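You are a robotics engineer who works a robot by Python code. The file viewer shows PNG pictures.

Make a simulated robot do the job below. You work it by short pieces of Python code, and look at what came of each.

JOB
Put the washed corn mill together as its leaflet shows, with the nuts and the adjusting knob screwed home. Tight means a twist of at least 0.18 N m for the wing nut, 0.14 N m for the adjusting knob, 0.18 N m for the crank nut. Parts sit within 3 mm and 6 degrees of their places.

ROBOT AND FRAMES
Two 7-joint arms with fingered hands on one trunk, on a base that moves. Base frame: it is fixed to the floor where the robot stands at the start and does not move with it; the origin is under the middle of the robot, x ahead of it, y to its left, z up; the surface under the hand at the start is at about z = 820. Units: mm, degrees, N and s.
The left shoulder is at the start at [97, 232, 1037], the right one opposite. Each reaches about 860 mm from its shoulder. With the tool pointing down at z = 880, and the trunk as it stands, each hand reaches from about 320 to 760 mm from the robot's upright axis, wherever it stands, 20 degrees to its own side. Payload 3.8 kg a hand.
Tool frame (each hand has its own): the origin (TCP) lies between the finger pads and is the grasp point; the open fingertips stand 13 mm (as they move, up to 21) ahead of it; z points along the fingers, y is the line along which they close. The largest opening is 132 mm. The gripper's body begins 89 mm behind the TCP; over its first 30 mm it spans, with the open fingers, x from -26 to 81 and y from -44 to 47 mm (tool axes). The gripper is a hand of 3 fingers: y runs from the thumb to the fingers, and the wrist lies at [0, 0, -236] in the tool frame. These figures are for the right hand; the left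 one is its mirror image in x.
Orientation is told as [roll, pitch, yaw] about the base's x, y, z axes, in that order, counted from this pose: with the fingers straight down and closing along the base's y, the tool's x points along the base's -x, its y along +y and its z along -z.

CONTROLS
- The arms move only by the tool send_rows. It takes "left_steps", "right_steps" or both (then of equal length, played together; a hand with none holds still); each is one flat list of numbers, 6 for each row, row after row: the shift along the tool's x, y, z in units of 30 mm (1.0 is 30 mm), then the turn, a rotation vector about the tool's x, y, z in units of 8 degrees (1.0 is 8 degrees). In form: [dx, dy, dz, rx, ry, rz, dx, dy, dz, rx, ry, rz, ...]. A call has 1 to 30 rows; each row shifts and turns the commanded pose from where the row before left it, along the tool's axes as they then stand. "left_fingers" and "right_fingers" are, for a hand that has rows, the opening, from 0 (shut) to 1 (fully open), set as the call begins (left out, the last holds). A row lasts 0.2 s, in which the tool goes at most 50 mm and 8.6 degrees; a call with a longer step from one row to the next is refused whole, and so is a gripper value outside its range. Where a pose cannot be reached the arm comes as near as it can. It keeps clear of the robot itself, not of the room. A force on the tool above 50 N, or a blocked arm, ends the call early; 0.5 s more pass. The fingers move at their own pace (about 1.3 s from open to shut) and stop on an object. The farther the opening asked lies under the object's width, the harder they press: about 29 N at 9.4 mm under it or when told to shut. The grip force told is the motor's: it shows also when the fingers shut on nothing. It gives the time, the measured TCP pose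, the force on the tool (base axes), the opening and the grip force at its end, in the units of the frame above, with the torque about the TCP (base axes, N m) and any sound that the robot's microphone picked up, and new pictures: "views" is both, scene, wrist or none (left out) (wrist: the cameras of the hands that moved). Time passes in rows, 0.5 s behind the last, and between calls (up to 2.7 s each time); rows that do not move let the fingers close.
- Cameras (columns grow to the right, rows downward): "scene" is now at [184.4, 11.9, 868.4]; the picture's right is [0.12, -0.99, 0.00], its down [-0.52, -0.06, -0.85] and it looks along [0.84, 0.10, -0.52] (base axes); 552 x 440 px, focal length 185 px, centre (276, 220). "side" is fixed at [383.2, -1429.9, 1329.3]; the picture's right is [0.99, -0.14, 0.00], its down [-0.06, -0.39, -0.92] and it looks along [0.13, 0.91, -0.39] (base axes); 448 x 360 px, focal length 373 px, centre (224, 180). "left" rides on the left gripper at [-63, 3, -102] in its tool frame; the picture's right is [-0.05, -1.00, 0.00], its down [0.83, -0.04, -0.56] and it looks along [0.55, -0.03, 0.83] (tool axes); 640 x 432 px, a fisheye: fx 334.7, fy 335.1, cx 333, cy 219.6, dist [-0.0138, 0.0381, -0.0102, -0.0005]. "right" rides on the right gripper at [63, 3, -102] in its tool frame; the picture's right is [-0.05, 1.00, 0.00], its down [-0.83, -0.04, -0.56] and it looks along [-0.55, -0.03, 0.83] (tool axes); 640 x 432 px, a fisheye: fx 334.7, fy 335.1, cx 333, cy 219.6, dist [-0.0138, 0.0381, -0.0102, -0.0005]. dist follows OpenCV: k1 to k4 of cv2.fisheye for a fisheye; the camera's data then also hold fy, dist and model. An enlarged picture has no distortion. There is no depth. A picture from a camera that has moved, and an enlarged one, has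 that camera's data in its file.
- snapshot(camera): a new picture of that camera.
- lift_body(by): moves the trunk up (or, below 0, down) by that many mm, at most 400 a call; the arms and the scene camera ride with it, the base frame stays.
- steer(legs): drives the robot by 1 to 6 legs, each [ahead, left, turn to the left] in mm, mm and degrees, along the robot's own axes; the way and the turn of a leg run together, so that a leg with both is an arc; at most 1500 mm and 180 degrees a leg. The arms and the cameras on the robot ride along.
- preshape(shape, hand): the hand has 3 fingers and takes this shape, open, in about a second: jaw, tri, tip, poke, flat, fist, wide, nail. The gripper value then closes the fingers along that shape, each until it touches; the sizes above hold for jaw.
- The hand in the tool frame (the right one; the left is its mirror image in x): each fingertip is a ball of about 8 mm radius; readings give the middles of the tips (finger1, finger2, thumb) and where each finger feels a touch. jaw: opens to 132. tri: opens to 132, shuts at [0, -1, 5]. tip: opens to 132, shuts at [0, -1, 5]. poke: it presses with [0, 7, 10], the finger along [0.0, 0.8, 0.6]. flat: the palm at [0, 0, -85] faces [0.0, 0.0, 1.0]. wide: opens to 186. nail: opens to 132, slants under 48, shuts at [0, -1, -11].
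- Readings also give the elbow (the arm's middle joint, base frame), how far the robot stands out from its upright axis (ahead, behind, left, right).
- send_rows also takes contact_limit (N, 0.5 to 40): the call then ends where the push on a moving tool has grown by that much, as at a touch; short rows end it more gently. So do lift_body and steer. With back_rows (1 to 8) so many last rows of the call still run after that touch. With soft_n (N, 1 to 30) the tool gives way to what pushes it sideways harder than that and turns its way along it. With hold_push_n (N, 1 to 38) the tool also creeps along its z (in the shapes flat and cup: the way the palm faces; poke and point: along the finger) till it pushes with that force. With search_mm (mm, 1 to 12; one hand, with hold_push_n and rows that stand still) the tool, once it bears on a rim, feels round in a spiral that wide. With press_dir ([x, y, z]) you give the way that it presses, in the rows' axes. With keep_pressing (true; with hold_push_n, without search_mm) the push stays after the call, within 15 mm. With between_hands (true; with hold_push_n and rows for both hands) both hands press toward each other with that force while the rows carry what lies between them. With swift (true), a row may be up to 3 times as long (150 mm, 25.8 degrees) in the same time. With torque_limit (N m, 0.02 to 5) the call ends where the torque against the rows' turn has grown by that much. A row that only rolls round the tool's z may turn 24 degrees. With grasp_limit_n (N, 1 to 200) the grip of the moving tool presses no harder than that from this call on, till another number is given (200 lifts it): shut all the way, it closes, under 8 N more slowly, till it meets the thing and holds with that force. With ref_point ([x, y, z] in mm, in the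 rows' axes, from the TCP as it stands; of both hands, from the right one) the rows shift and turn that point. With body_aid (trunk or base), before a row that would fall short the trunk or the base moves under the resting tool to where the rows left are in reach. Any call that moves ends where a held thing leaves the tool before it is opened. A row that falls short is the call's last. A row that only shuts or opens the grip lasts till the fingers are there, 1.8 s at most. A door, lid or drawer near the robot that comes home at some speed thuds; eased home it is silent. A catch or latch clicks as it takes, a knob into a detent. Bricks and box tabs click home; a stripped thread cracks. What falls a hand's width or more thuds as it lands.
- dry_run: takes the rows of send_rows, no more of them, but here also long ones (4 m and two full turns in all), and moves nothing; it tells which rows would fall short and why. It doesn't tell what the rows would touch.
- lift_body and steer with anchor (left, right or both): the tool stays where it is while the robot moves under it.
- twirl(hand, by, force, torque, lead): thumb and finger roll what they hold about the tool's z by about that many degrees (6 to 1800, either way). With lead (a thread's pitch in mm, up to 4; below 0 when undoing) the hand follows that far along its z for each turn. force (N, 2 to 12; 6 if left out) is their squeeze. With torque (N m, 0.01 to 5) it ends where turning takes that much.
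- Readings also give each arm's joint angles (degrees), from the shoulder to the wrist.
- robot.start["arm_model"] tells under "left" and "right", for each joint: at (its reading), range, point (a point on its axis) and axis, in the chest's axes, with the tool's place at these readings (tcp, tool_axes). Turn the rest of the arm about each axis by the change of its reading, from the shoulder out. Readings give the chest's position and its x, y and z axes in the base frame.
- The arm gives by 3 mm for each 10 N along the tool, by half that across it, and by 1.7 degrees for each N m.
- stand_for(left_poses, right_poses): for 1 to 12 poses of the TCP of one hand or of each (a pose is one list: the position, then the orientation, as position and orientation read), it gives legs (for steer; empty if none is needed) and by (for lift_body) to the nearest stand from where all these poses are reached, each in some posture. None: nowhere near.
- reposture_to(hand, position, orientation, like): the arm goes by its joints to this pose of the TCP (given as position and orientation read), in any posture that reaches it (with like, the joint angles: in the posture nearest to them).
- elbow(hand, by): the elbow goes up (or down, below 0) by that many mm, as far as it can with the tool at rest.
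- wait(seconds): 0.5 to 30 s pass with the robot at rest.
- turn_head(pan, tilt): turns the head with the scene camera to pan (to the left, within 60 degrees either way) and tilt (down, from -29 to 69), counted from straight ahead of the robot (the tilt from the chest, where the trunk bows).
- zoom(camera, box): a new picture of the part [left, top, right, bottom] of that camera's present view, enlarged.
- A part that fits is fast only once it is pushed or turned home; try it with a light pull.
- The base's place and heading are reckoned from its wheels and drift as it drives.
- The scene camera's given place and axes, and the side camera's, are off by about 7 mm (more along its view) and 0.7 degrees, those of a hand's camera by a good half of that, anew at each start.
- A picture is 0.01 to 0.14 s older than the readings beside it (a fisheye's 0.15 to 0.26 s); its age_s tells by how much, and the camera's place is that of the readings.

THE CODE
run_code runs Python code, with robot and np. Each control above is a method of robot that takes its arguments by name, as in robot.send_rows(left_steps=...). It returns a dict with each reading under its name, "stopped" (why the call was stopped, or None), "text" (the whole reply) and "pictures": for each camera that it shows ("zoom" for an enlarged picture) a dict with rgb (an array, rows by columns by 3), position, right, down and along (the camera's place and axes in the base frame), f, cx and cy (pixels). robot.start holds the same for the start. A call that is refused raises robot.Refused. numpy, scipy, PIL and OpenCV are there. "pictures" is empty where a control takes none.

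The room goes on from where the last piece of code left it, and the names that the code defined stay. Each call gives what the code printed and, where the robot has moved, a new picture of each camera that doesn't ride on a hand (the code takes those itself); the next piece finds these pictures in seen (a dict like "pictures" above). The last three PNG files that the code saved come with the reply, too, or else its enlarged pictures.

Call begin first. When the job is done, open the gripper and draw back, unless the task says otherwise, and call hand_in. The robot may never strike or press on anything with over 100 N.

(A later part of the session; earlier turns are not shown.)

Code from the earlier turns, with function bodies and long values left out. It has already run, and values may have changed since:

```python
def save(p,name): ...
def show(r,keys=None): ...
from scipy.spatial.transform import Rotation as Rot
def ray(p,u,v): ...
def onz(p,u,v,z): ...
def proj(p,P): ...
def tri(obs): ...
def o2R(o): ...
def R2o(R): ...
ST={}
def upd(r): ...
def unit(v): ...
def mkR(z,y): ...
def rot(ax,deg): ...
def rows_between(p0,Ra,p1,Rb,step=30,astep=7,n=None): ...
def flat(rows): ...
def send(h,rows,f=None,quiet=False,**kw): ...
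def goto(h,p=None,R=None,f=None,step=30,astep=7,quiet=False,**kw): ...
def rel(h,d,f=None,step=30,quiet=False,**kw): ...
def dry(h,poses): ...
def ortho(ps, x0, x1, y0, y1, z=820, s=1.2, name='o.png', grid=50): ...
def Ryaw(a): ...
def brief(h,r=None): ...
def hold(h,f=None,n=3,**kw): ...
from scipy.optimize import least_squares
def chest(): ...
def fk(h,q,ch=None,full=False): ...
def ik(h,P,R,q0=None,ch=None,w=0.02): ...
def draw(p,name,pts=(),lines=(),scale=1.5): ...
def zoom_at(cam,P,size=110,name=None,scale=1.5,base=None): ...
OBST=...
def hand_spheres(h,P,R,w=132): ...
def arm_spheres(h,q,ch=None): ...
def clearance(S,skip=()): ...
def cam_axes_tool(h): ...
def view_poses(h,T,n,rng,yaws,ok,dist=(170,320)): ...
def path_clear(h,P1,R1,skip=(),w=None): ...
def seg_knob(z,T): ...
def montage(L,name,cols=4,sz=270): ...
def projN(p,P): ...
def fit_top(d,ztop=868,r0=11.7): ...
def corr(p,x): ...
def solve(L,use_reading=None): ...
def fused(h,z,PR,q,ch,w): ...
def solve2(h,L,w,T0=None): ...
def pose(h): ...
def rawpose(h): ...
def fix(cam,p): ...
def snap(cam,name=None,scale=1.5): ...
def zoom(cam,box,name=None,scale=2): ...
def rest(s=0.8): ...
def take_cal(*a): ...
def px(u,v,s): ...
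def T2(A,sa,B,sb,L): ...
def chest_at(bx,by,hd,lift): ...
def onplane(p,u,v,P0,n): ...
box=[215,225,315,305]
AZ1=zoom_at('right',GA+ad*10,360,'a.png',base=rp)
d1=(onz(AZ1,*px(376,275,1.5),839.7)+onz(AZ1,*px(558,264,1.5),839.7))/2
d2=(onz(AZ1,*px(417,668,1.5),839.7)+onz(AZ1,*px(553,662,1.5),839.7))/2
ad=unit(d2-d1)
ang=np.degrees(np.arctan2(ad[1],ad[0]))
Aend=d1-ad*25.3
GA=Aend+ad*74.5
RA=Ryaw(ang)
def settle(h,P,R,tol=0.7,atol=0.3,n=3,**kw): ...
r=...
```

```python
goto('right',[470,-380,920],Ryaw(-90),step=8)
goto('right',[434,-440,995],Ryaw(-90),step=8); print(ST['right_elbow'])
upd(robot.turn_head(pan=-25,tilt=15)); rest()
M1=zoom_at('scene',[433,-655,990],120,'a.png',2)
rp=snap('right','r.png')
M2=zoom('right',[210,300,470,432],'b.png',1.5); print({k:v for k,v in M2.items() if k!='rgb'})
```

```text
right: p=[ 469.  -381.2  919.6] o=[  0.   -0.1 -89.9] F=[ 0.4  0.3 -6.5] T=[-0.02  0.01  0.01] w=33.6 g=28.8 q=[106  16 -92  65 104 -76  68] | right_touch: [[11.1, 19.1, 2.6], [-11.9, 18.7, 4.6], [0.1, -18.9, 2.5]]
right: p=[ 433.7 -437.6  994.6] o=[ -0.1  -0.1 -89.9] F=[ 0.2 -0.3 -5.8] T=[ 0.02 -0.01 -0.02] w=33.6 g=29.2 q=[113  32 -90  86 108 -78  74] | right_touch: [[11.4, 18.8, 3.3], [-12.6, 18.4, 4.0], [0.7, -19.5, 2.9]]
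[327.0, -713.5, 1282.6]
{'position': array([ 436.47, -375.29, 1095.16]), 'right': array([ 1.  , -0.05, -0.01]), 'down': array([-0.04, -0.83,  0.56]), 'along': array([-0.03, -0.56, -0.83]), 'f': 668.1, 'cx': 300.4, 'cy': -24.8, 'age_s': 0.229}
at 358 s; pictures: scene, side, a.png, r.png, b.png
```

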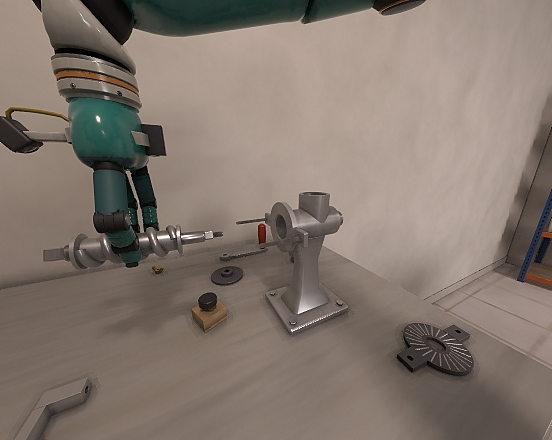

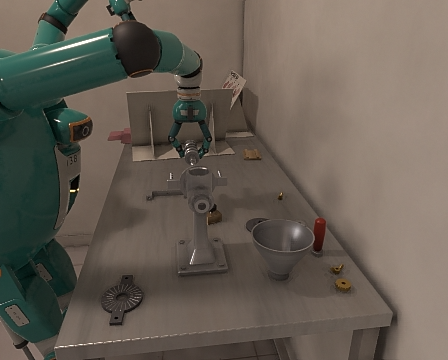

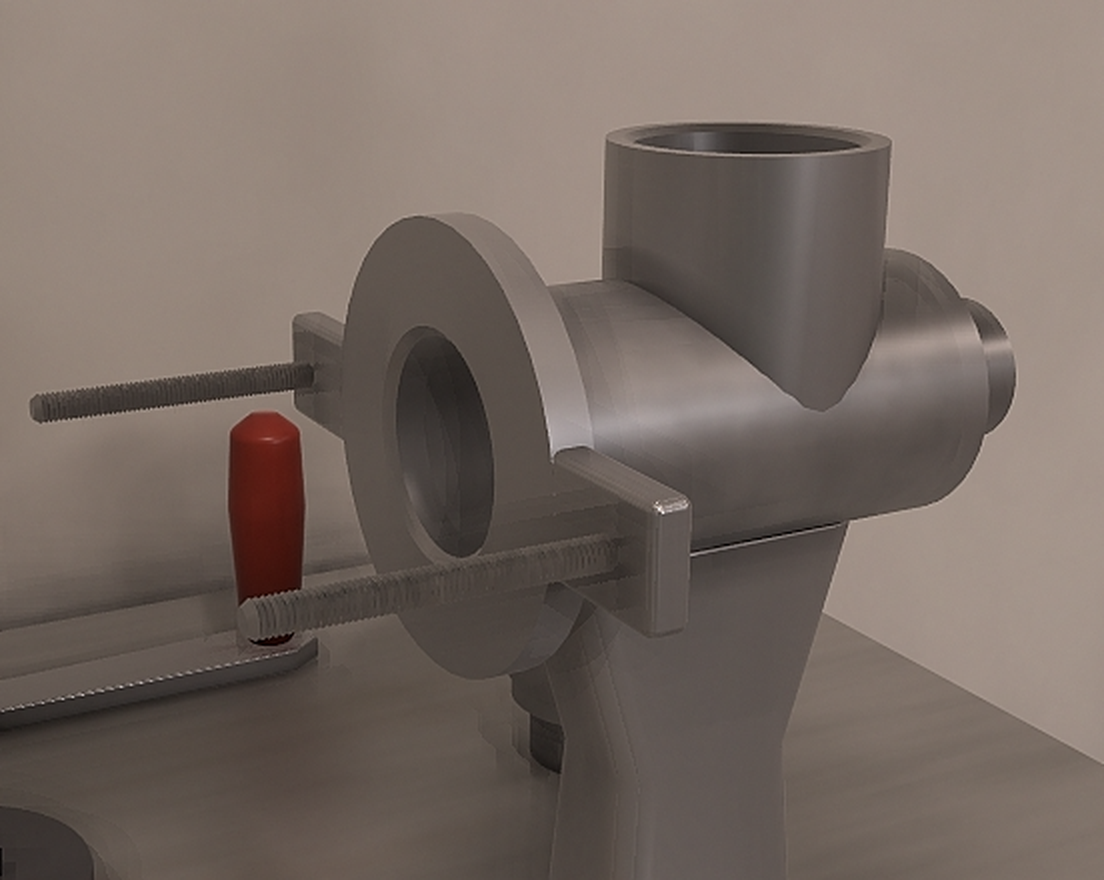

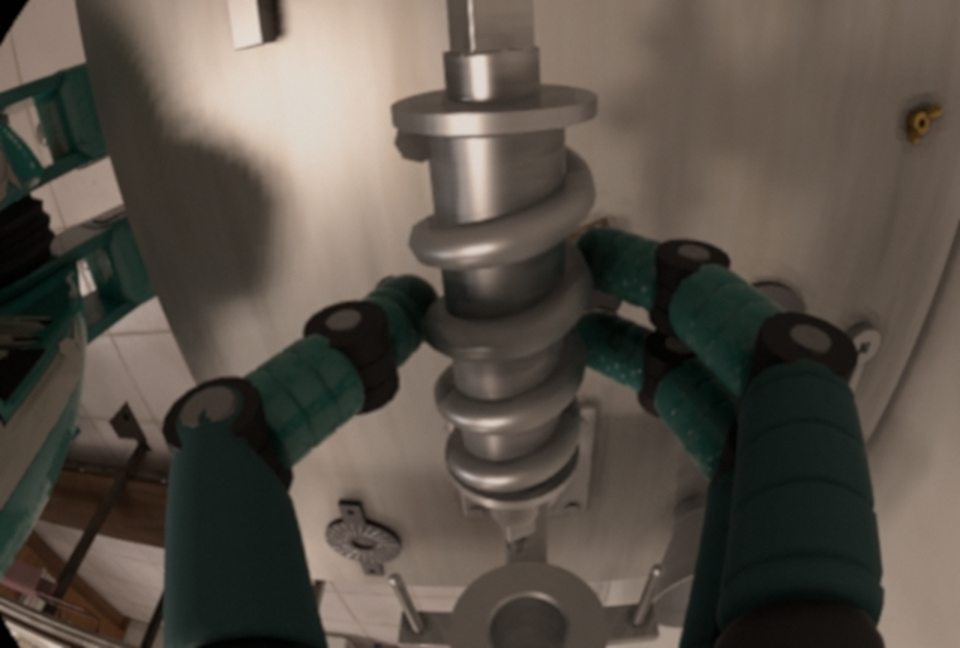

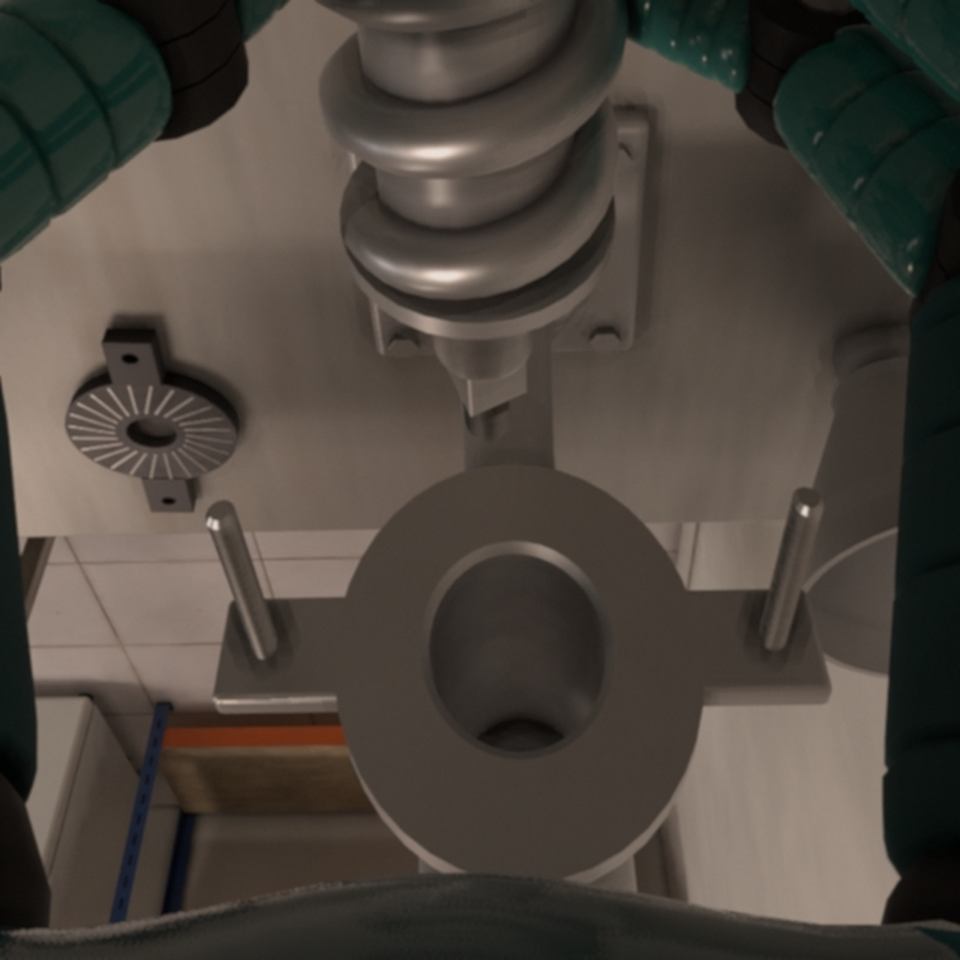

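```python
B=T2(M1,2,M2,1.5,dict(nt=((244,620),(219,514)),ft=((33,408),(808,500)),nr=((617,552),(264,651)),fr=((311,375),(775,642))))
print(np.linalg.norm(B['nt']-B['ft']),np.linalg.norm(B['nr']-B['fr']),B['nt']-B['nr'],B['ft']-B['fr'])
def circ(c,n,r,N=72,a0=0,a1=360):
    n=unit(n); u=unit(np.cross(n,[0,0,1]) if abs(n[2])<.9 else np.cross(n,[0,1,0])); v=np.cross(u,n); A=np.radians(np.linspace(a0,a1,N))
    return np.array(c)+r*(np.cos(A)[:,None]*u+np.sin(A)[:,None]*v)
def fit_circle_pts(obs,c0,n0,r0,free_n=False):
    # obs: list of (pic,[(u,v)..]) pixel points on one circle
    def f(x):
        n=unit(n0+np.array([x[4],0,x[5]])) if free_n else unit(n0); out=[]
        for p,uvs in obs:
            for uv in uvs:
                o,d=ray(p,*uv); C=circ(x[:3],n,x[3],720); q=C-o; dist=np.linalg.norm(np.cross(q,d),axis=1); k=dist.argmin()
                P=onplane(p,*uv,x[:3],n); out.append(dist[k]*np.sign(np.linalg.norm(P-x[:3])-x[3]))
        return np.r_[out,x[4:]*1e-3]
    s=least_squares(f,np.r_[c0,r0,0,0],diff_step=1e-4,x_scale=[1,1,1,1,.01,.01]); return s.x,s.fun.std()
C0=(B['nr']+B['fr'])/2; print(C0)
o1=[px(*a,2) for a in [(343,335),(420,215),(551,440),(483,680),(360,520),(370,250),(505,300)]]
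o2=[px(*a,1.5) for a in [(520,464),(347,590),(688,585),(343,730),(700,720),(420,492),(620,490)]]
print(fit_circle_pts([(M1,o1),(M2,o2)],C0,np.array([0,1.,0]),44))
o1=[px(*a,2) for a in [(397,400),(432,336),(494,480),(462,556),(410,490),(470,380)]]
o2=[px(*a,1.5) for a in [(518,555),(431,650),(605,650),(518,753)]]
print(fit_circle_pts([(M1,o1),(M2,o2)],C0,np.array([0,1.,0]),21))
AUGR=M2
ZA=zoom_at('scene',[433,-470,995],200,'a.png',2)
```

```text
nt [ 379.63 -575.78  990.28] [0.06, 0.06]
ft [ 495.91 -574.4   990.4 ] [0.2, 0.2]
nr [ 379.55 -635.41  990.51] [0.4, 0.4]
fr [ 497.   -633.76  990.42] [0.88, 0.88]
116.28887351958124 117.4624478429263 [ 0.08 59.63 -0.23] [-1.09 59.37 -0.02]
[ 438.28 -634.59  990.46]
(array([ 438.89, -633.92,  989.74,   42.29,    0.  ,    0.  ]), np.float64(0.5038222290225226))
(array([ 438.48, -635.25,  990.48,   19.96,    0.  ,    0.  ]), np.float64(0.38095506937366613))
at 358 s; pictures: a.png
```

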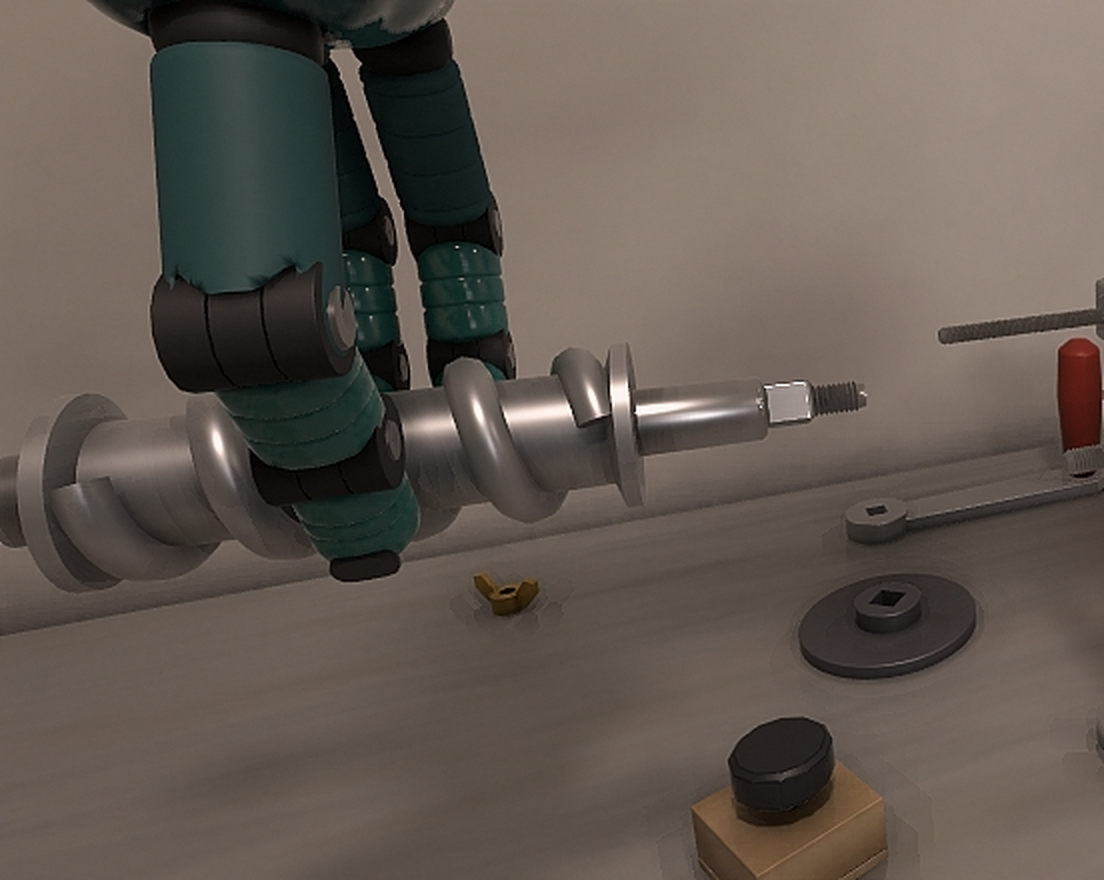

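```python
MC=np.array([438.3,-634.6,990.3]); MN=unit([-0.011,1,0]); MX=np.array([MN[1],-MN[0],0]); UP=np.array([0,0,1.])
M3=zoom('right',[200,10,460,186],'b.png',1.5)
def midray(p,a,b):
    o,d1=ray(p,*a); o,d2=ray(p,*b); return o,unit(d1+d2)
def axis_from(obs):
    # obs: two lists of (origin,dir) rays, each list lying in a plane through the axis
    pl=[]
    for L in obs:
        D=np.array([d for o,d in L]); n=np.linalg.svd(D)[2][-1]; pl.append((n,L[0][0]))
    d=unit(np.cross(pl[0][0],pl[1][0])); A=np.array([pl[0][0],pl[1][0],d]); 
    return d,lambda y0:np.linalg.solve(np.array([pl[0][0],pl[1][0],[0,1,0]]),[pl[0][0]@pl[0][1],pl[1][0]@pl[1][1],y0])
```

```text
at 358 s; pictures: b.png
```

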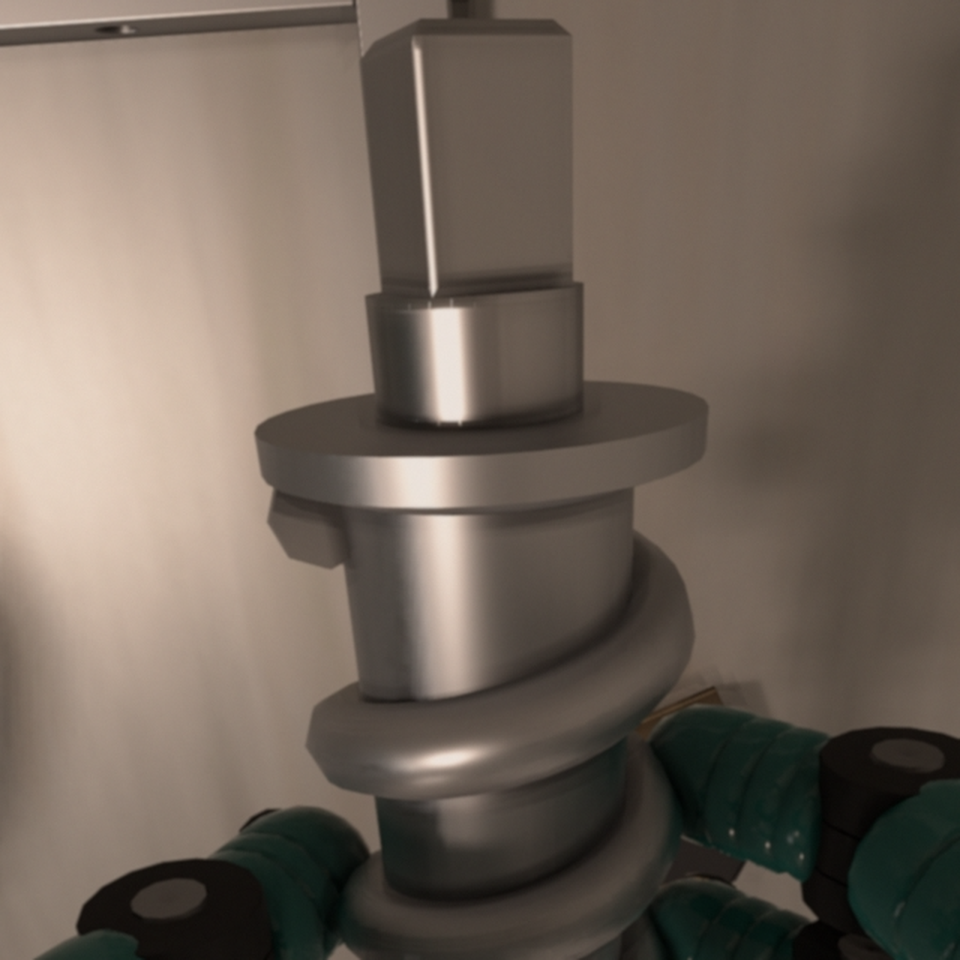

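```python
L1=[midray(M3,px(255,435,1.5),px(709,405,1.5)),midray(M3,px(366,297,1.5),px(583,283,1.5)),midray(M2,px(340,222,1.5),px(615,208,1.5)),midray(M2,px(466,425,1.5),px(501,423,1.5))]
L2=[midray(ZA,px(104,393,2),px(100,591,2)),midray(ZA,px(620,343,2),px(637,506,2)),midray(ZA,px(755,377,2),px(759,438,2)),midray(ZA,px(838,383,2),px(840,413,2))]
d,at=axis_from([L1,L2]); d*=np.sign(d[1]); P,R=pose('right'); print(d,at(-437),at(-540),P)
tip=onplane(ZA,*px(866,395,2),at(-540),[1,0,0]); print(tip)
print('tool frame: dir',R.T@d,'pt',R.T@(at(P[1])-P),'tip',R.T@(tip-P))
```

```text
[0.   1.   0.02] [ 434.13 -437.    996.73] [ 433.87 -540.    994.98] [ 434.06 -438.1   994.61]
[ 433.87 -540.45  994.74]
tool frame: dir [ 1.    0.   -0.02] pt [-0.    0.06 -2.1 ] tip [-102.35   -0.38   -0.11]
at 358 s; pictures: none, as the robot has not moved
```

```python
def minrot(a,b):
    a=unit(a);b=unit(b);v=np.cross(a,b); s=np.linalg.norm(v)
    return np.eye(3) if s<1e-9 else Rot.from_rotvec(v/s*np.arctan2(s,a@b)).as_matrix()
do=unit([1,0,-0.018]); po=np.array([0,0,-2.1])
RI=minrot(Ryaw(-90)@do,MN)@Ryaw(-90)
def augP(d): return MC+MN*d-RI@po
goto('right',augP(125),RI,step=8); settle('right',augP(125),RI)
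r=goto('right',augP(54),RI,step=5,contact_limit=4); settle('right',augP(54),RI,tol=0.5)
rest(); zoom_at('scene',MC+MN*20,130,'a.png',2); zoom('right',[210,256,470,432],'b.png',1.5)
RLH=mkR(-MN,MX)
q,er=ik('left',MC+MN*92,RLH,q0=[90,50,-80,100,-90,60,-90]); print(q,er,fk('left',q,None,True)[2][3])
```

```text
right: p=[ 435.6 -511.1  989.5] o=[ -0.1  -1.1 -89.4] F=[-1.   0.5 -6.3] T=[0.01 0.04 0.04] w=33.6 g=28.6 q=[110  43 -91  95 106 -78  71] | right_touch: [[10.5, 19.5, 3.1], [-12.3, 19.0, 4.4], [-0.3, -18.8, 3.4]]
err [ 0.85  0.08 -0.1 ] [ 0.23 -0.49 -0.03]
right: p=[ 437.  -578.8  986.5] o=[  0.   -1.1 -89.4] F=[ 0.4  0.7 -6. ] T=[-0.03 -0.03 -0.02] w=32.8 g=28.8 q=[109  53 -92 102 105 -77  67] | right_touch: [[11.3, 18.5, 4.2], [-12.7, 19.5, 3.4], [-0.7, -19.2, 2.6]]
err [-1.06 -0.22 -0.58] [ 0.22 -0.19 -0.08]
[  40.63   24.91  -29.52   92.26  -65.37   50.25 -159.97] 0.021871979647505566 [ 201.07 -127.99  934.44]
at 368 s; pictures: scene, side, a.png, b.png
```

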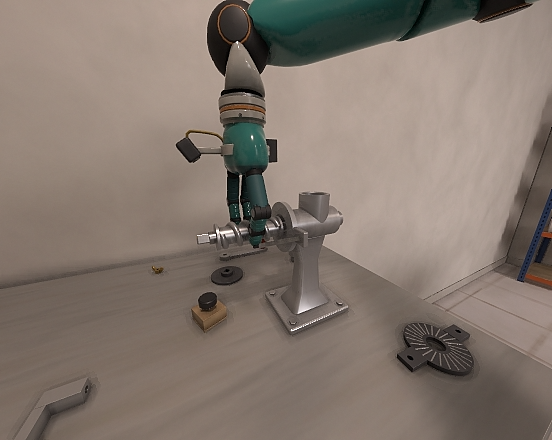

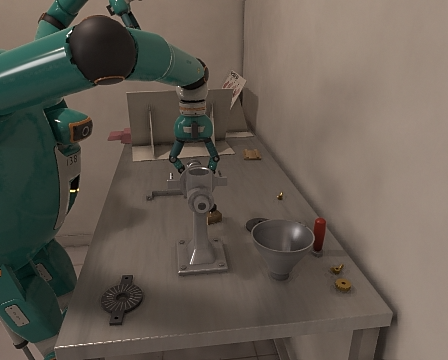

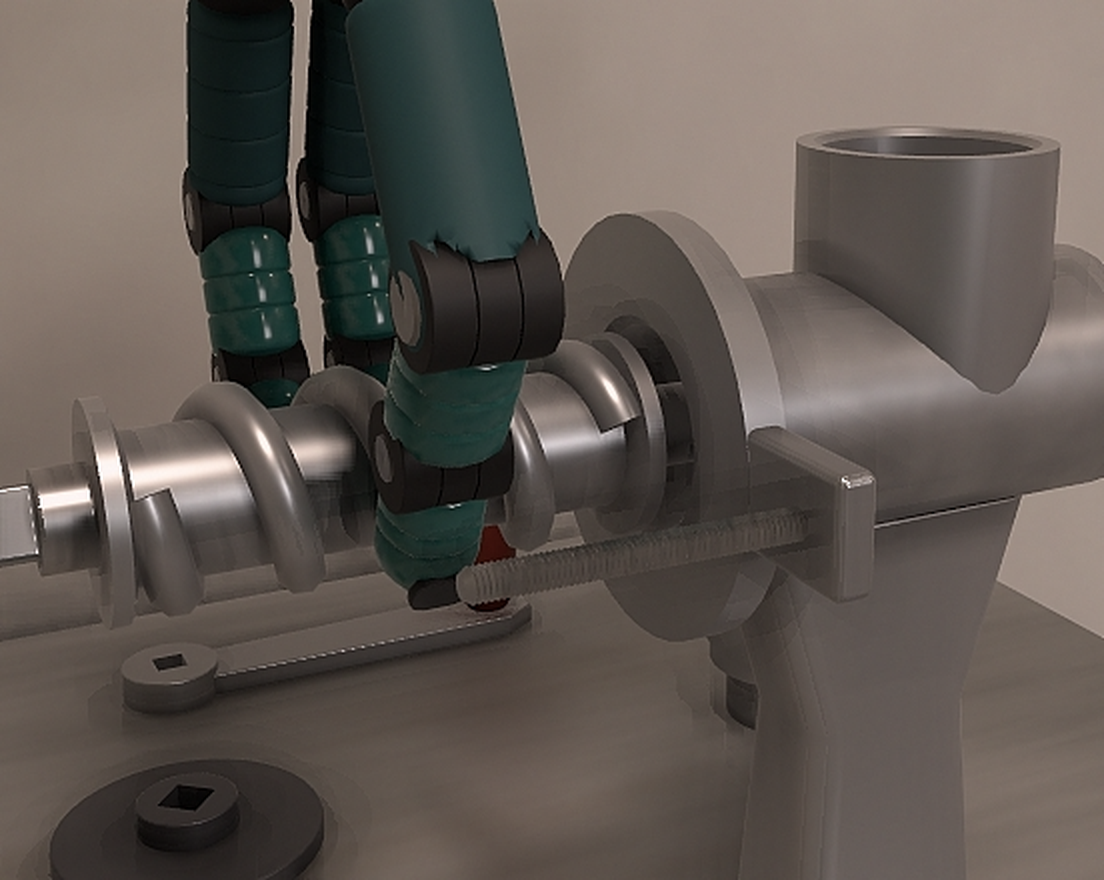

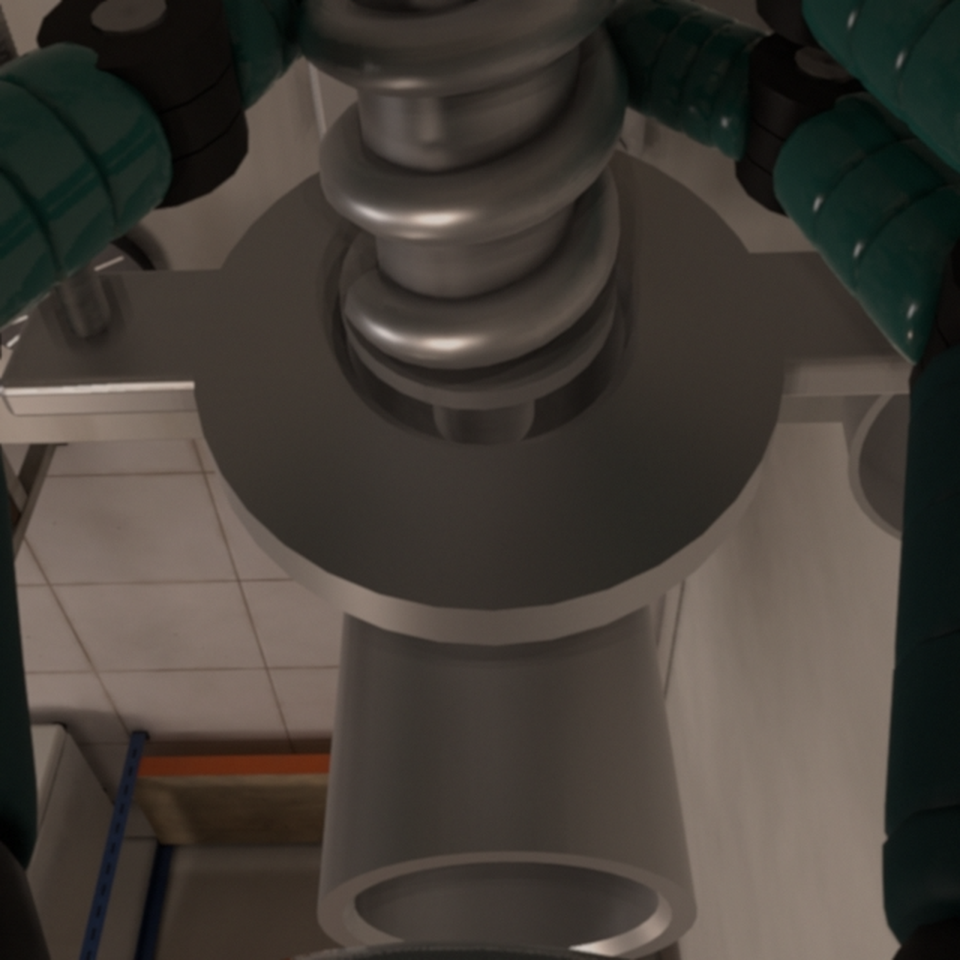

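```python
rel('right',[0.6,0,0.4],quiet=True)
r=rel('right',-MN*28,step=2,contact_limit=6)
hold('right',n=4); print(pose('right')[0]-MC)
zoom_at('scene',MC+MN*20,130,'a.png',2); zoom('right',[210,256,470,432],'b.png',1.5);
```

```text
right: p=[ 437.7 -608.   989.8] o=[  0.3  -0.7 -89.3] F=[ 1.4  0.6 -8. ] T=[ 0.05 -0.02  0.03] w=32.7 g=29.0 q=[108  58 -93 104 105 -77  64] | right_touch: [[11.4, 19.2, 4.3], [-12.0, 19.1, 4.2], [0.2, -19.4, 2.9]]
right: p=[ 437.7 -608.1  989.7] o=[  0.3  -0.7 -89.3] F=[ 1.3  1.5 -8.1] T=[0.09 0.02 0.05] w=32.7 g=28.3 q=[108  58 -93 104 105 -77  64] | right_touch: [[11.0, 19.4, 2.9], [-12.2, 18.9, 3.1], [0.5, -19.0, 2.7]]
[ 0.24 26.39 -0.76]
at 373 s; pictures: scene, side, a.png, b.png
```

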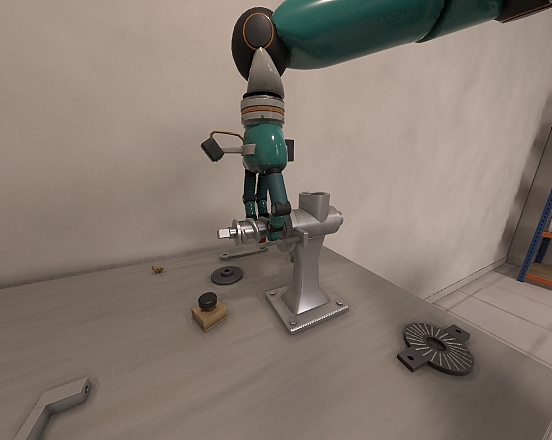

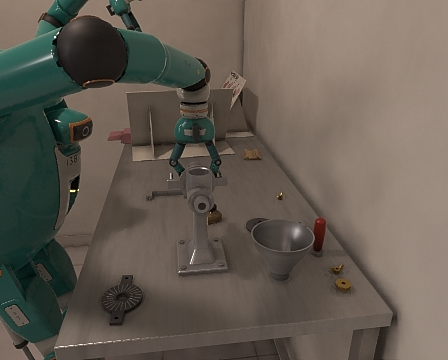

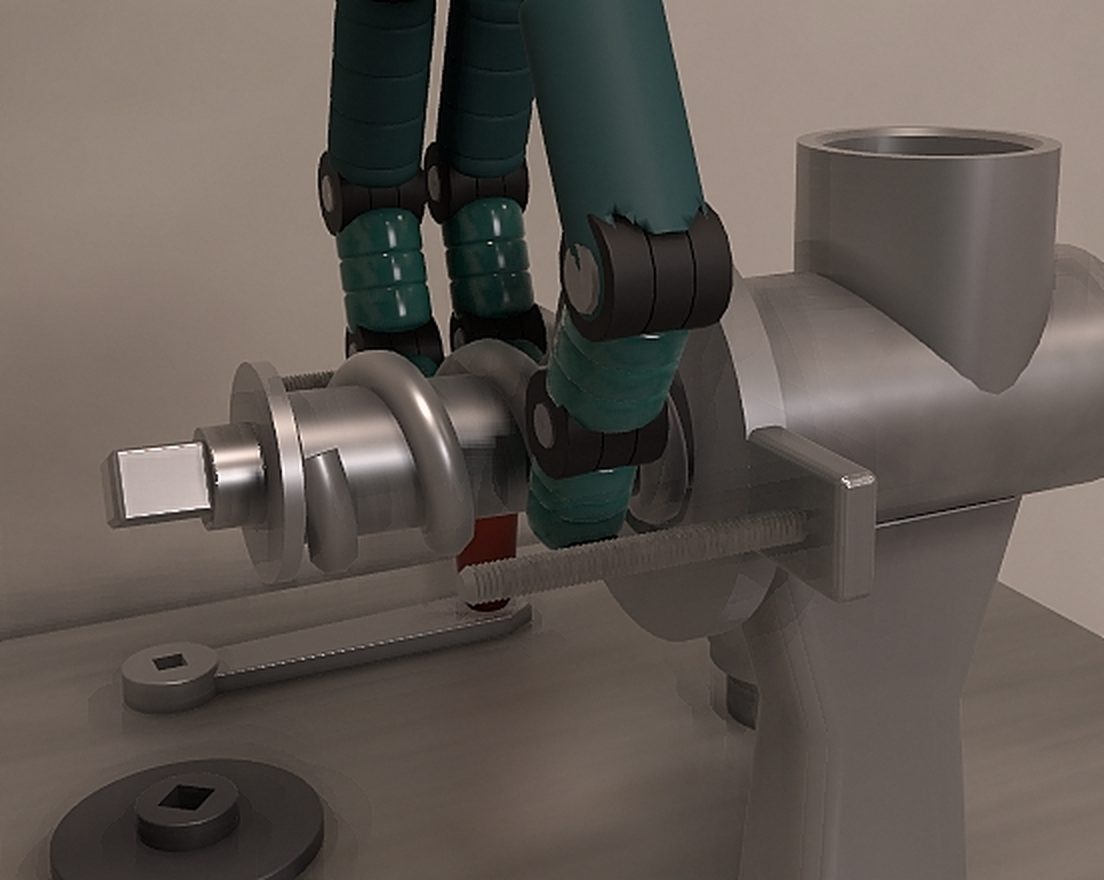

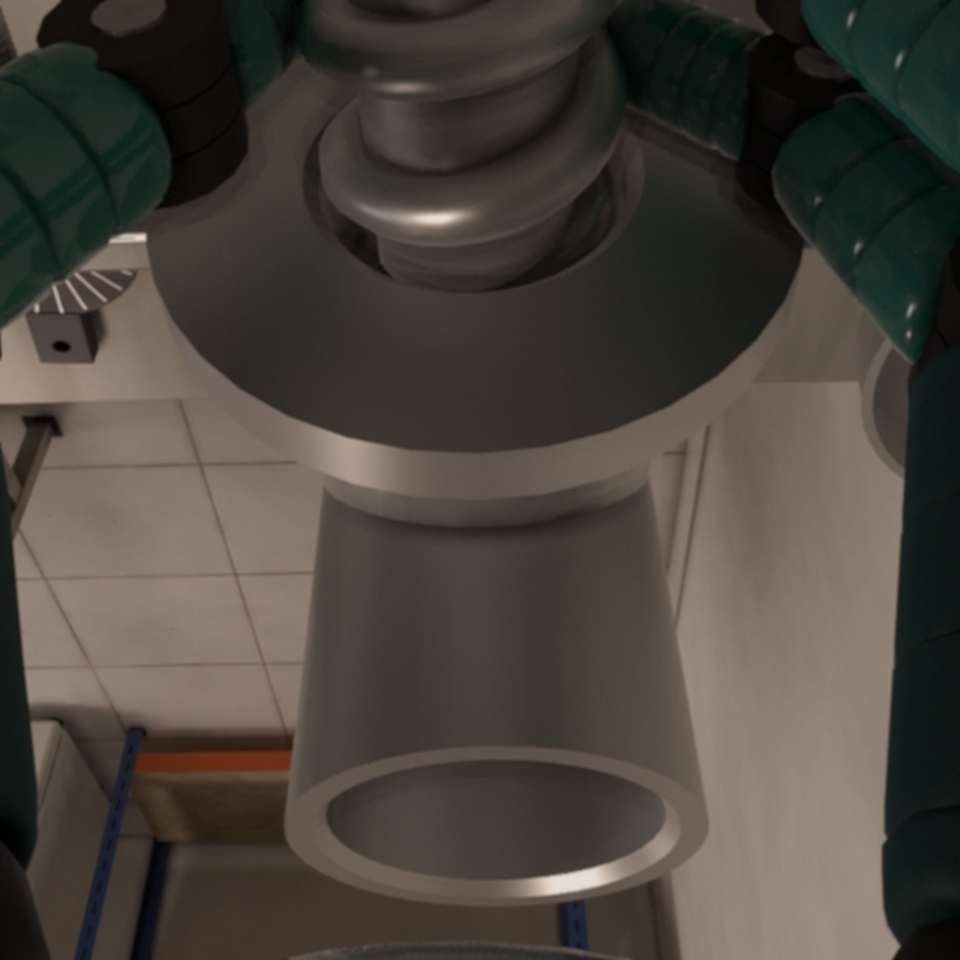

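```python
rel('right',[0,0,-0.7]); brief('left'); print(ST['left_elbow'])
def swivel_scan(h,P,R,seeds=None,ch=None):
    seen_=[]
    for q0 in seeds or [[a,b,c,95,d,e,f] for a,b,c in [(40,25,-30),(70,45,-60),(100,60,-90),(120,60,-110)] for d,e in ([(-70,50),(-140,30),(60,-50)] if h=='left' else [(70,-50),(140,-30),(-60,50)]) for f in (-120,0,120)]:
        q,er=ik(h,P,R,q0=q0,ch=ch,w=0.1)
        if er<2:
            el=fk(h,q,ch,True)[2][3]
            if not any(np.abs(q-s).max()<20 for s in seen_): seen_.append(q); print(q.round(),el.round())
RLH=rot(MN,20)@mkR(-MN,MX)
swivel_scan('left',MC+MN*96,RLH)
W1=(np.array([380,-230,1150.]),rot([1,0,0],-30)@rot([0,1,0],-20)@Ryaw(-45)); W2=(MC+MN*190+[0,0,30],rot([1,0,0],15)@RLH); W3=(MC+MN*130,RLH)
dry('left',[W1,W2,W3,(MC+MN*20,RLH)]);
```

```text
right: p=[ 437.9 -608.3  989.4] o=[  0.2  -0.7 -89.4] F=[-0.2 -0.5 -7.1] T=[ 0.02 -0.03  0.04] w=32.7 g=29.2 q=[108  58 -93 103 105 -77  64] | right_touch: [[11.0, 19.1, 4.2], [-11.3, 18.5, 3.7], [0.4, -19.6, 3.0]]
left: p=[ 286.5  -66.9 1271. ] o=[ -0.2 -25.   -0.2] F=[0.7 0.  0.6] T=[ 0.   -0.03  0.04] w=39.7 g=0.0 q=[ 90 120 -34 117 -60 100 -57]
[-17.6, 66.5, 1313.7]
[  37.   19.  -21.   92.  -74.   58. -137.] [ 186. -154.  915.]
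[ 78.  48. -91.  94.  32.  35. 151.] [ 295.  -74. 1124.]
[  83.   48.  -98.   94. -138.  -38.  -36.] [ 304.  -82. 1145.]
[  47.   34.  -42.   93.  -48.   40. -149.] [224. -91. 974.]
[ 36.  15. -18.  92. 102. -62.  44.] [ 180. -169.  908.]
[ 44.  30. -36.  93. 124. -45.  36.] [ 212. -105.  955.]
every row is in reach
left fingertips at the last pose, as now bent (base frame): [[468.0, -619.0, 992.0], [459.0, -619.0, 970.0], [410.0, -618.0, 1001.0]]
at 373 s; pictures: scene, side
```

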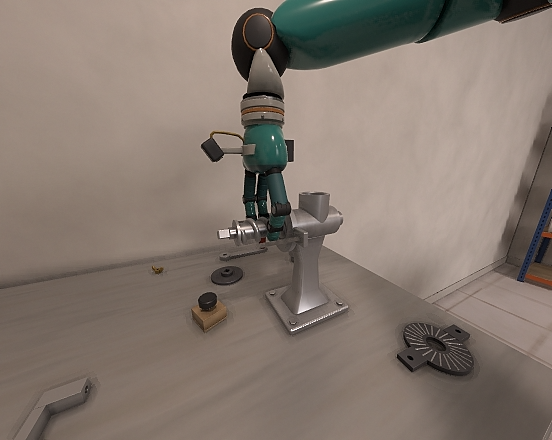

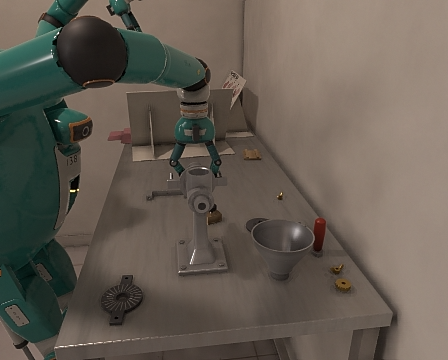

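```python
OBST['leaf']=([215,15,820],[645,215,950]); OBST['leaf2']=([215,52,950],[645,150,1090]); OBST['auger']=([660,-50,820],[735,60,836])
def safe_goto(h,P,R=None,f=None,seg=50,aseg=18,minc=25,skip=('mill',),step=15,astep=6,verbose=False,**kw):
    p0,Ra=pose(h); P=np.array(P,float); R=Ra if R is None else R; rv=Rot.from_matrix(Ra.T@R).as_rotvec()
    n=max(1,int(np.ceil(np.linalg.norm(P-p0)/seg)),int(np.ceil(np.degrees(np.linalg.norm(rv))/aseg)))
    pa,Rp=p0,Ra
    for i in range(1,n+1):
        pb=p0+(P-p0)*i/n; Rb=Ra@Rot.from_rotvec(rv*i/n).as_matrix()
        r=send(h,rows_between(pa,Rp,pb,Rb,step,astep),f,quiet=True,**kw); pa,Rp=pb,Rb
        c=clearance(arm_spheres(h,ST[h+'_joint angles'])); er=np.linalg.norm(pose(h)[0]-pb)
        if verbose: print(np.round(ST[h+'_joint angles']),ST[h+'_elbow'],c,round(er,1))
        if r['stopped'] or c[0]<minc or er>8:
            print('HALT',c,er,r['stopped']); brief(h); print(ST[h+'_elbow']); return False
    brief(h); print('   elbow',ST[h+'_elbow'],c); return True
W1=(np.array([390,-300,1100.]),rot([1,0,0],-35)@rot([0,1,0],-10)@Ryaw(-60))
W2=(MC+MN*160+[0,0,5],rot([1,0,0],15)@RLH)
print(path_clear('left',*W1))
ok=safe_goto('left',*W1,f=0.25,verbose=True)
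if ok: ok=safe_goto('left',*W2,verbose=True)
```

```text
(181.7, 'leaf2')
[ 89. 119. -37. 121. -57.  92. -62.] [-15.7, 69.1, 1315.5] (242.9, 'leaf2') 1.5
[ 88. 118. -40. 124. -56.  84. -66.] [-3.1, 74.6, 1310.1] (237.8, 'leaf2') 0.8
[ 86. 114. -42. 126. -56.  77. -71.] [15.4, 72.8, 1305.3] (229.2, 'leaf2') 0.8
[ 84. 109. -44. 128. -57.  71. -76.] [43.5, 79.3, 1302.9] (209.0, 'leaf2') 2.1
[ 81. 103. -45. 127. -59.  67. -81.] [76.7, 74.7, 1284.7] (179.4, 'leaf2') 1.8
[ 80.  95. -48. 125. -61.  65. -87.] [119.3, 70.1, 1271.1] (143.2, 'leaf2') 1.3
[ 78.  87. -49. 122. -63.  63. -93.] [156.2, 60.8, 1246.6] (108.0, 'leaf2') 2.7
left: p=[ 389.8 -299.2 1101.7] o=[-11.3 -34.6 -52.9] F=[ 0.2  0.7 -1.1] T=[ 0.   -0.01  0.01] w=33.0 g=0.1 q=[ 78  87 -49 122 -63  63 -93]
   elbow [156.2, 60.8, 1246.6] (108.0, 'leaf2')
[ 73.  83. -51. 121. -63.  54. -98.] [169.0, 54.6, 1223.3] (81.2, 'leaf2') 1.5
[  68.   77.  -51.  118.  -62.   47. -104.] [185.9, 46.9, 1186.4] (42.6, 'leaf2') 1.6
[  63.   70.  -51.  115.  -60.   42. -113.] [208.3, 30.8, 1146.7] (1.9, 'leaf2') 2.2
HALT (1.9, 'leaf2') 2.195296683716213 None
left: p=[ 416.6 -405.  1035.8] o=[-30.5 -54.  -48.1] F=[-0.1  0.7  0.1] T=[0.02 0.   0.  ] w=33.0 g=0.2 q=[  63   70  -51  115  -60   42 -113]
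[208.3, 30.8, 1146.7]
at 384 s; pictures: scene, side
```

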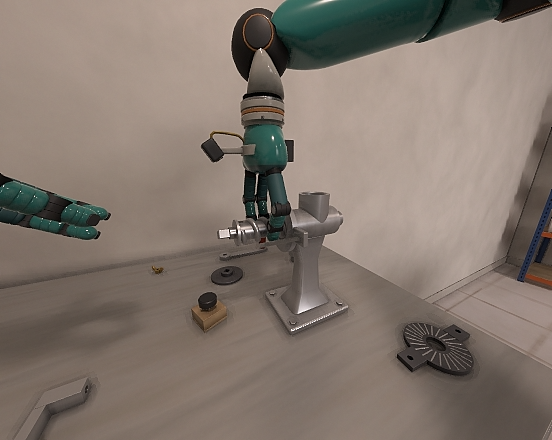

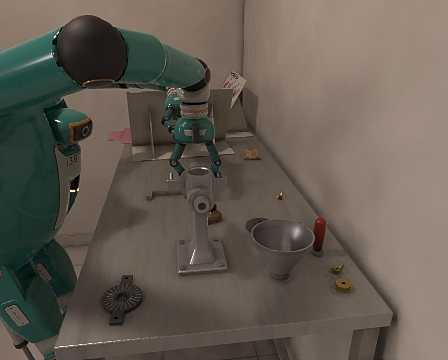

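```python
P,R=pose('left')
ok=safe_goto('left',[425,-475,1030],R,seg=18,minc=0,verbose=True)
if ok: ok=safe_goto('left',MC+MN*135+[0,0,3],rot([1,0,0],12)@RLH,seg=15,aseg=7,minc=15,verbose=True)
```

```text
[  65.   67.  -53.  114.  -62.   41. -110.] [219.9, 22.5, 1142.5] (3.5, 'leaf2') 1.2
[  67.   65.  -55.  114.  -66.   40. -107.] [232.9, 10.6, 1140.7] (8.2, 'leaf2') 1.4
[  69.   62.  -56.  113.  -68.   39. -104.] [243.8, -2.5, 1138.6] (14.7, 'leaf2') 1.0
[  71.   60.  -58.  112.  -71.   38. -101.] [256.3, -13.9, 1137.1] (22.8, 'leaf2') 1.0
left: p=[ 424.9 -474.9 1029.7] o=[-30.5 -53.9 -48.1] F=[ 0.1 -0.3  0.6] T=[-0.03  0.03 -0.01] w=33.0 g=0.1 q=[  71   60  -58  112  -71   38 -101]
   elbow [256.3, -13.9, 1137.1] (22.8, 'leaf2')
[  66.   57.  -57.  110.  -66.   36. -110.] [253.5, -14.9, 1115.8] (15.5, 'leaf2') 1.0
[  61.   54.  -53.  107.  -62.   36. -118.] [247.6, -25.2, 1082.0] (16.6, 'leaf2') 1.8
[  56.   50.  -50.  103.  -58.   38. -128.] [243.5, -33.3, 1051.5] (27.6, 'leaf2') 1.5
[  52.   45.  -46.   99.  -55.   40. -136.] [234.7, -45.1, 1028.8] (39.9, 'leaf') 1.2
left: p=[ 436.5 -500.8  993.1] o=[-57.6 -67.1 -29.3] F=[0.3 0.4 0.4] T=[0.   0.01 0.  ] w=33.0 g=0.1 q=[  52   45  -46   99  -55   40 -136]
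   elbow [234.7, -45.1, 1028.8] (39.9, 'leaf')
at 390 s; pictures: scene, side
```

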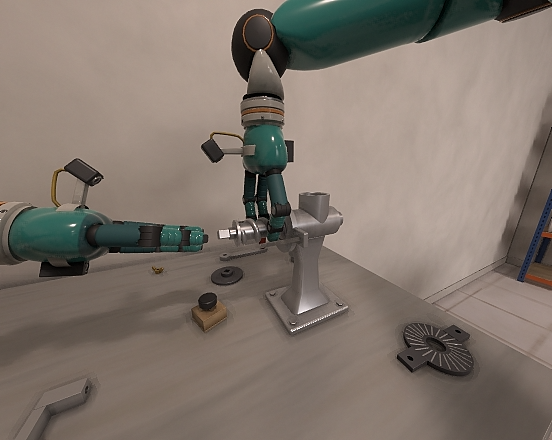

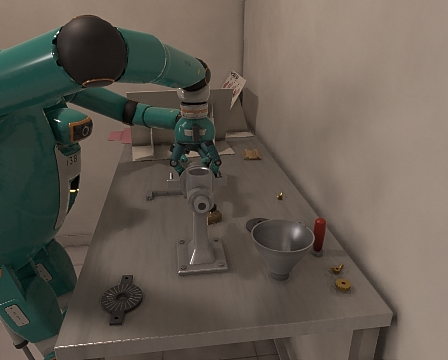

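```python
RL12=rot([1,0,0],10)@RLH
goto('left',MC+MN*118+[0,0,2],RL12,step=5); rest()
lp=snap('left'); z=zoom_at('left',MC+MN*95,240,None,base=lp); draw(z,'a.png',[MC+MN*100.5],[(MC+MN*100,MC+MN*20),circ(MC+MN*77,MN,20)])
zs=zoom_at('scene',MC+MN*80,130); draw(zs,'b.png',[MC+MN*100.5],[(MC+MN*100,MC+MN*20),circ(MC+MN*77,MN,20)],scale=2)
```

```text
left: p=[ 436.  -516.   992.5] o=[-62.1 -67.5 -25.8] F=[ 0.1 -0.3  0.4] T=[-0.02 -0.02  0.  ] w=33.0 g=0.2 q=[  52   42  -46   98  -55   40 -137]
at 392 s; pictures: scene, side, a.png, b.png
```

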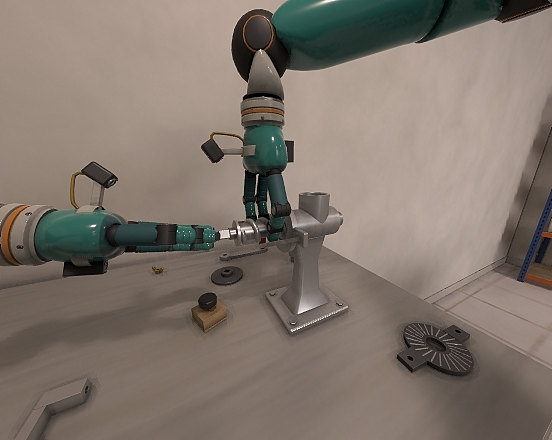

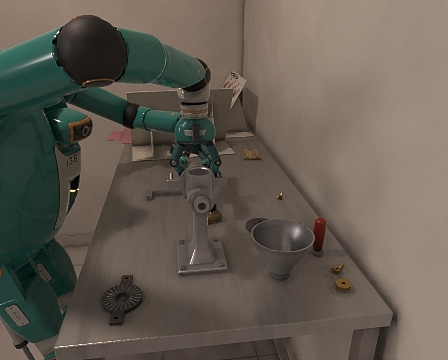

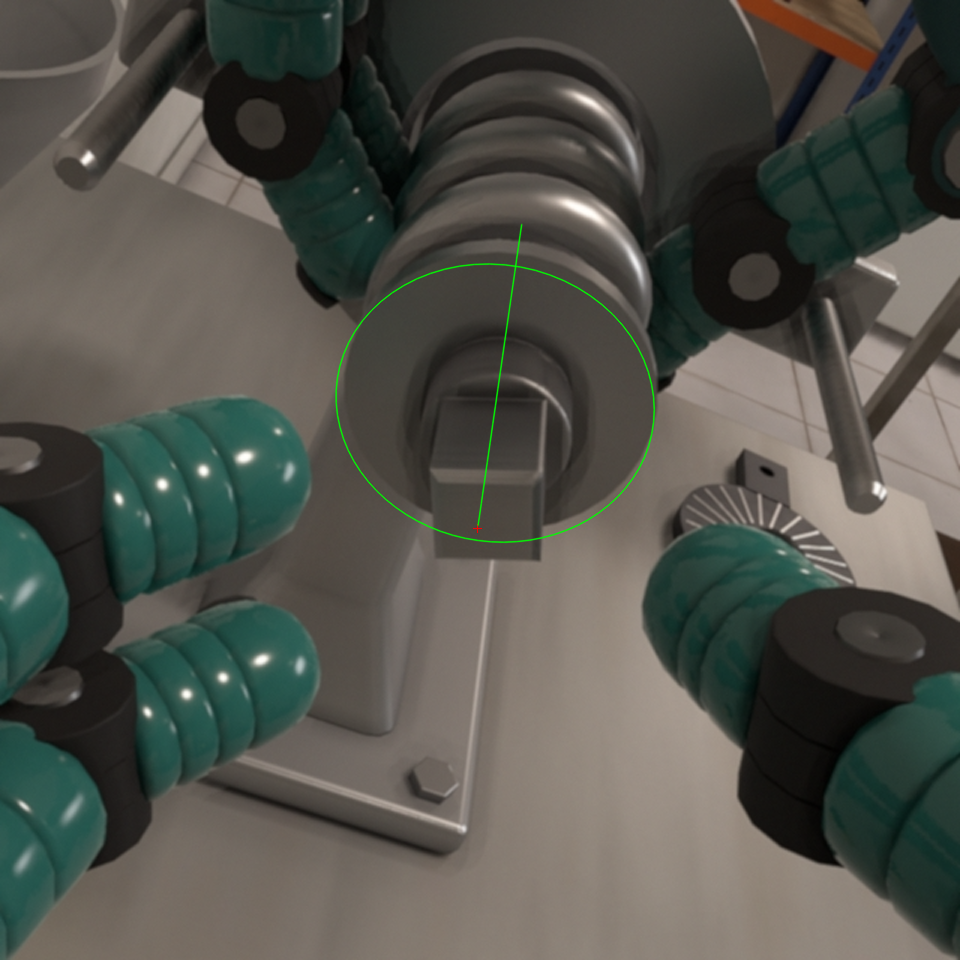

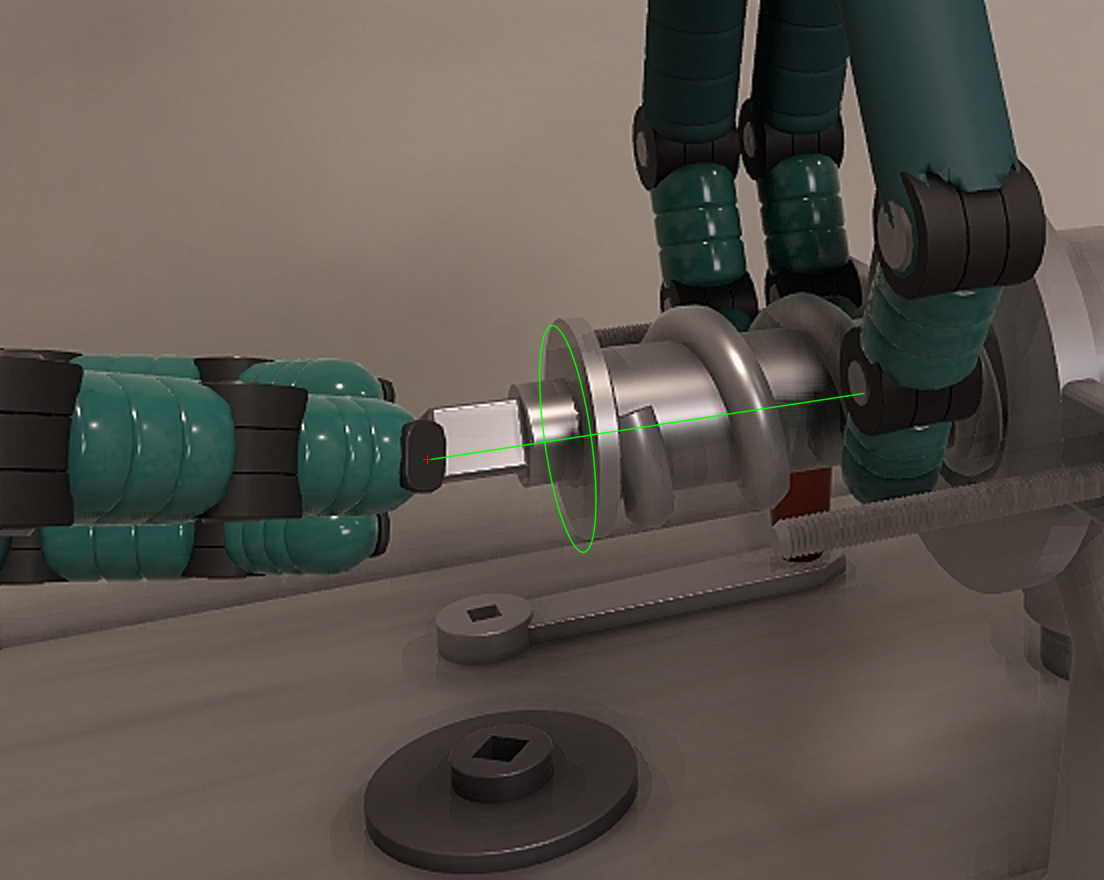

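```python
goto('left',MC+MN*95+[-0.5,0,1.8],RL12,step=3,contact_limit=4)
hold('left',f=0,n=6,grasp_limit_n=15); brief('right'); print(ST['left_fingertips'])
snap('left','l.png');
```

```text
left: p=[ 438.1 -541.2  991.3] o=[-63.3 -68.1 -24.5] F=[-0.1 -0.2  0.6] T=[-0.01 -0.01 -0.01] w=33.0 g=0.1 q=[  54   39  -48   96  -56   38 -136]
left: p=[ 436.7 -539.7  991.6] o=[-63.6 -68.  -24.4] F=[-0.3  1.1  0.3] T=[-0.02  0.05  0.02] w=6.6 g=5.3 q=[  54   39  -48   96  -56   38 -136] | left_touch: [[-8.2, 6.6, 6.7], [4.7, 5.9, 2.4], [-1.3, -7.8, 7.3]]
right: p=[ 437.4 -609.3  988.1] o=[  0.2  -0.6 -89.6] F=[ 1.1 -1.2 -6.3] T=[ 0.01 -0.01 -0.07] w=32.3 g=28.5 q=[108  58 -93 103 105 -76  64] | right_touch: [[10.9, 18.0, 5.1], [-12.9, 20.0, 2.9], [-0.5, -18.8, 2.6]]
[[-12.5, 9.9, 6.2], [11.6, 6.0, 3.4], [-0.3, -12.6, 2.8]]
at 397 s; pictures: scene, side, l.png
```

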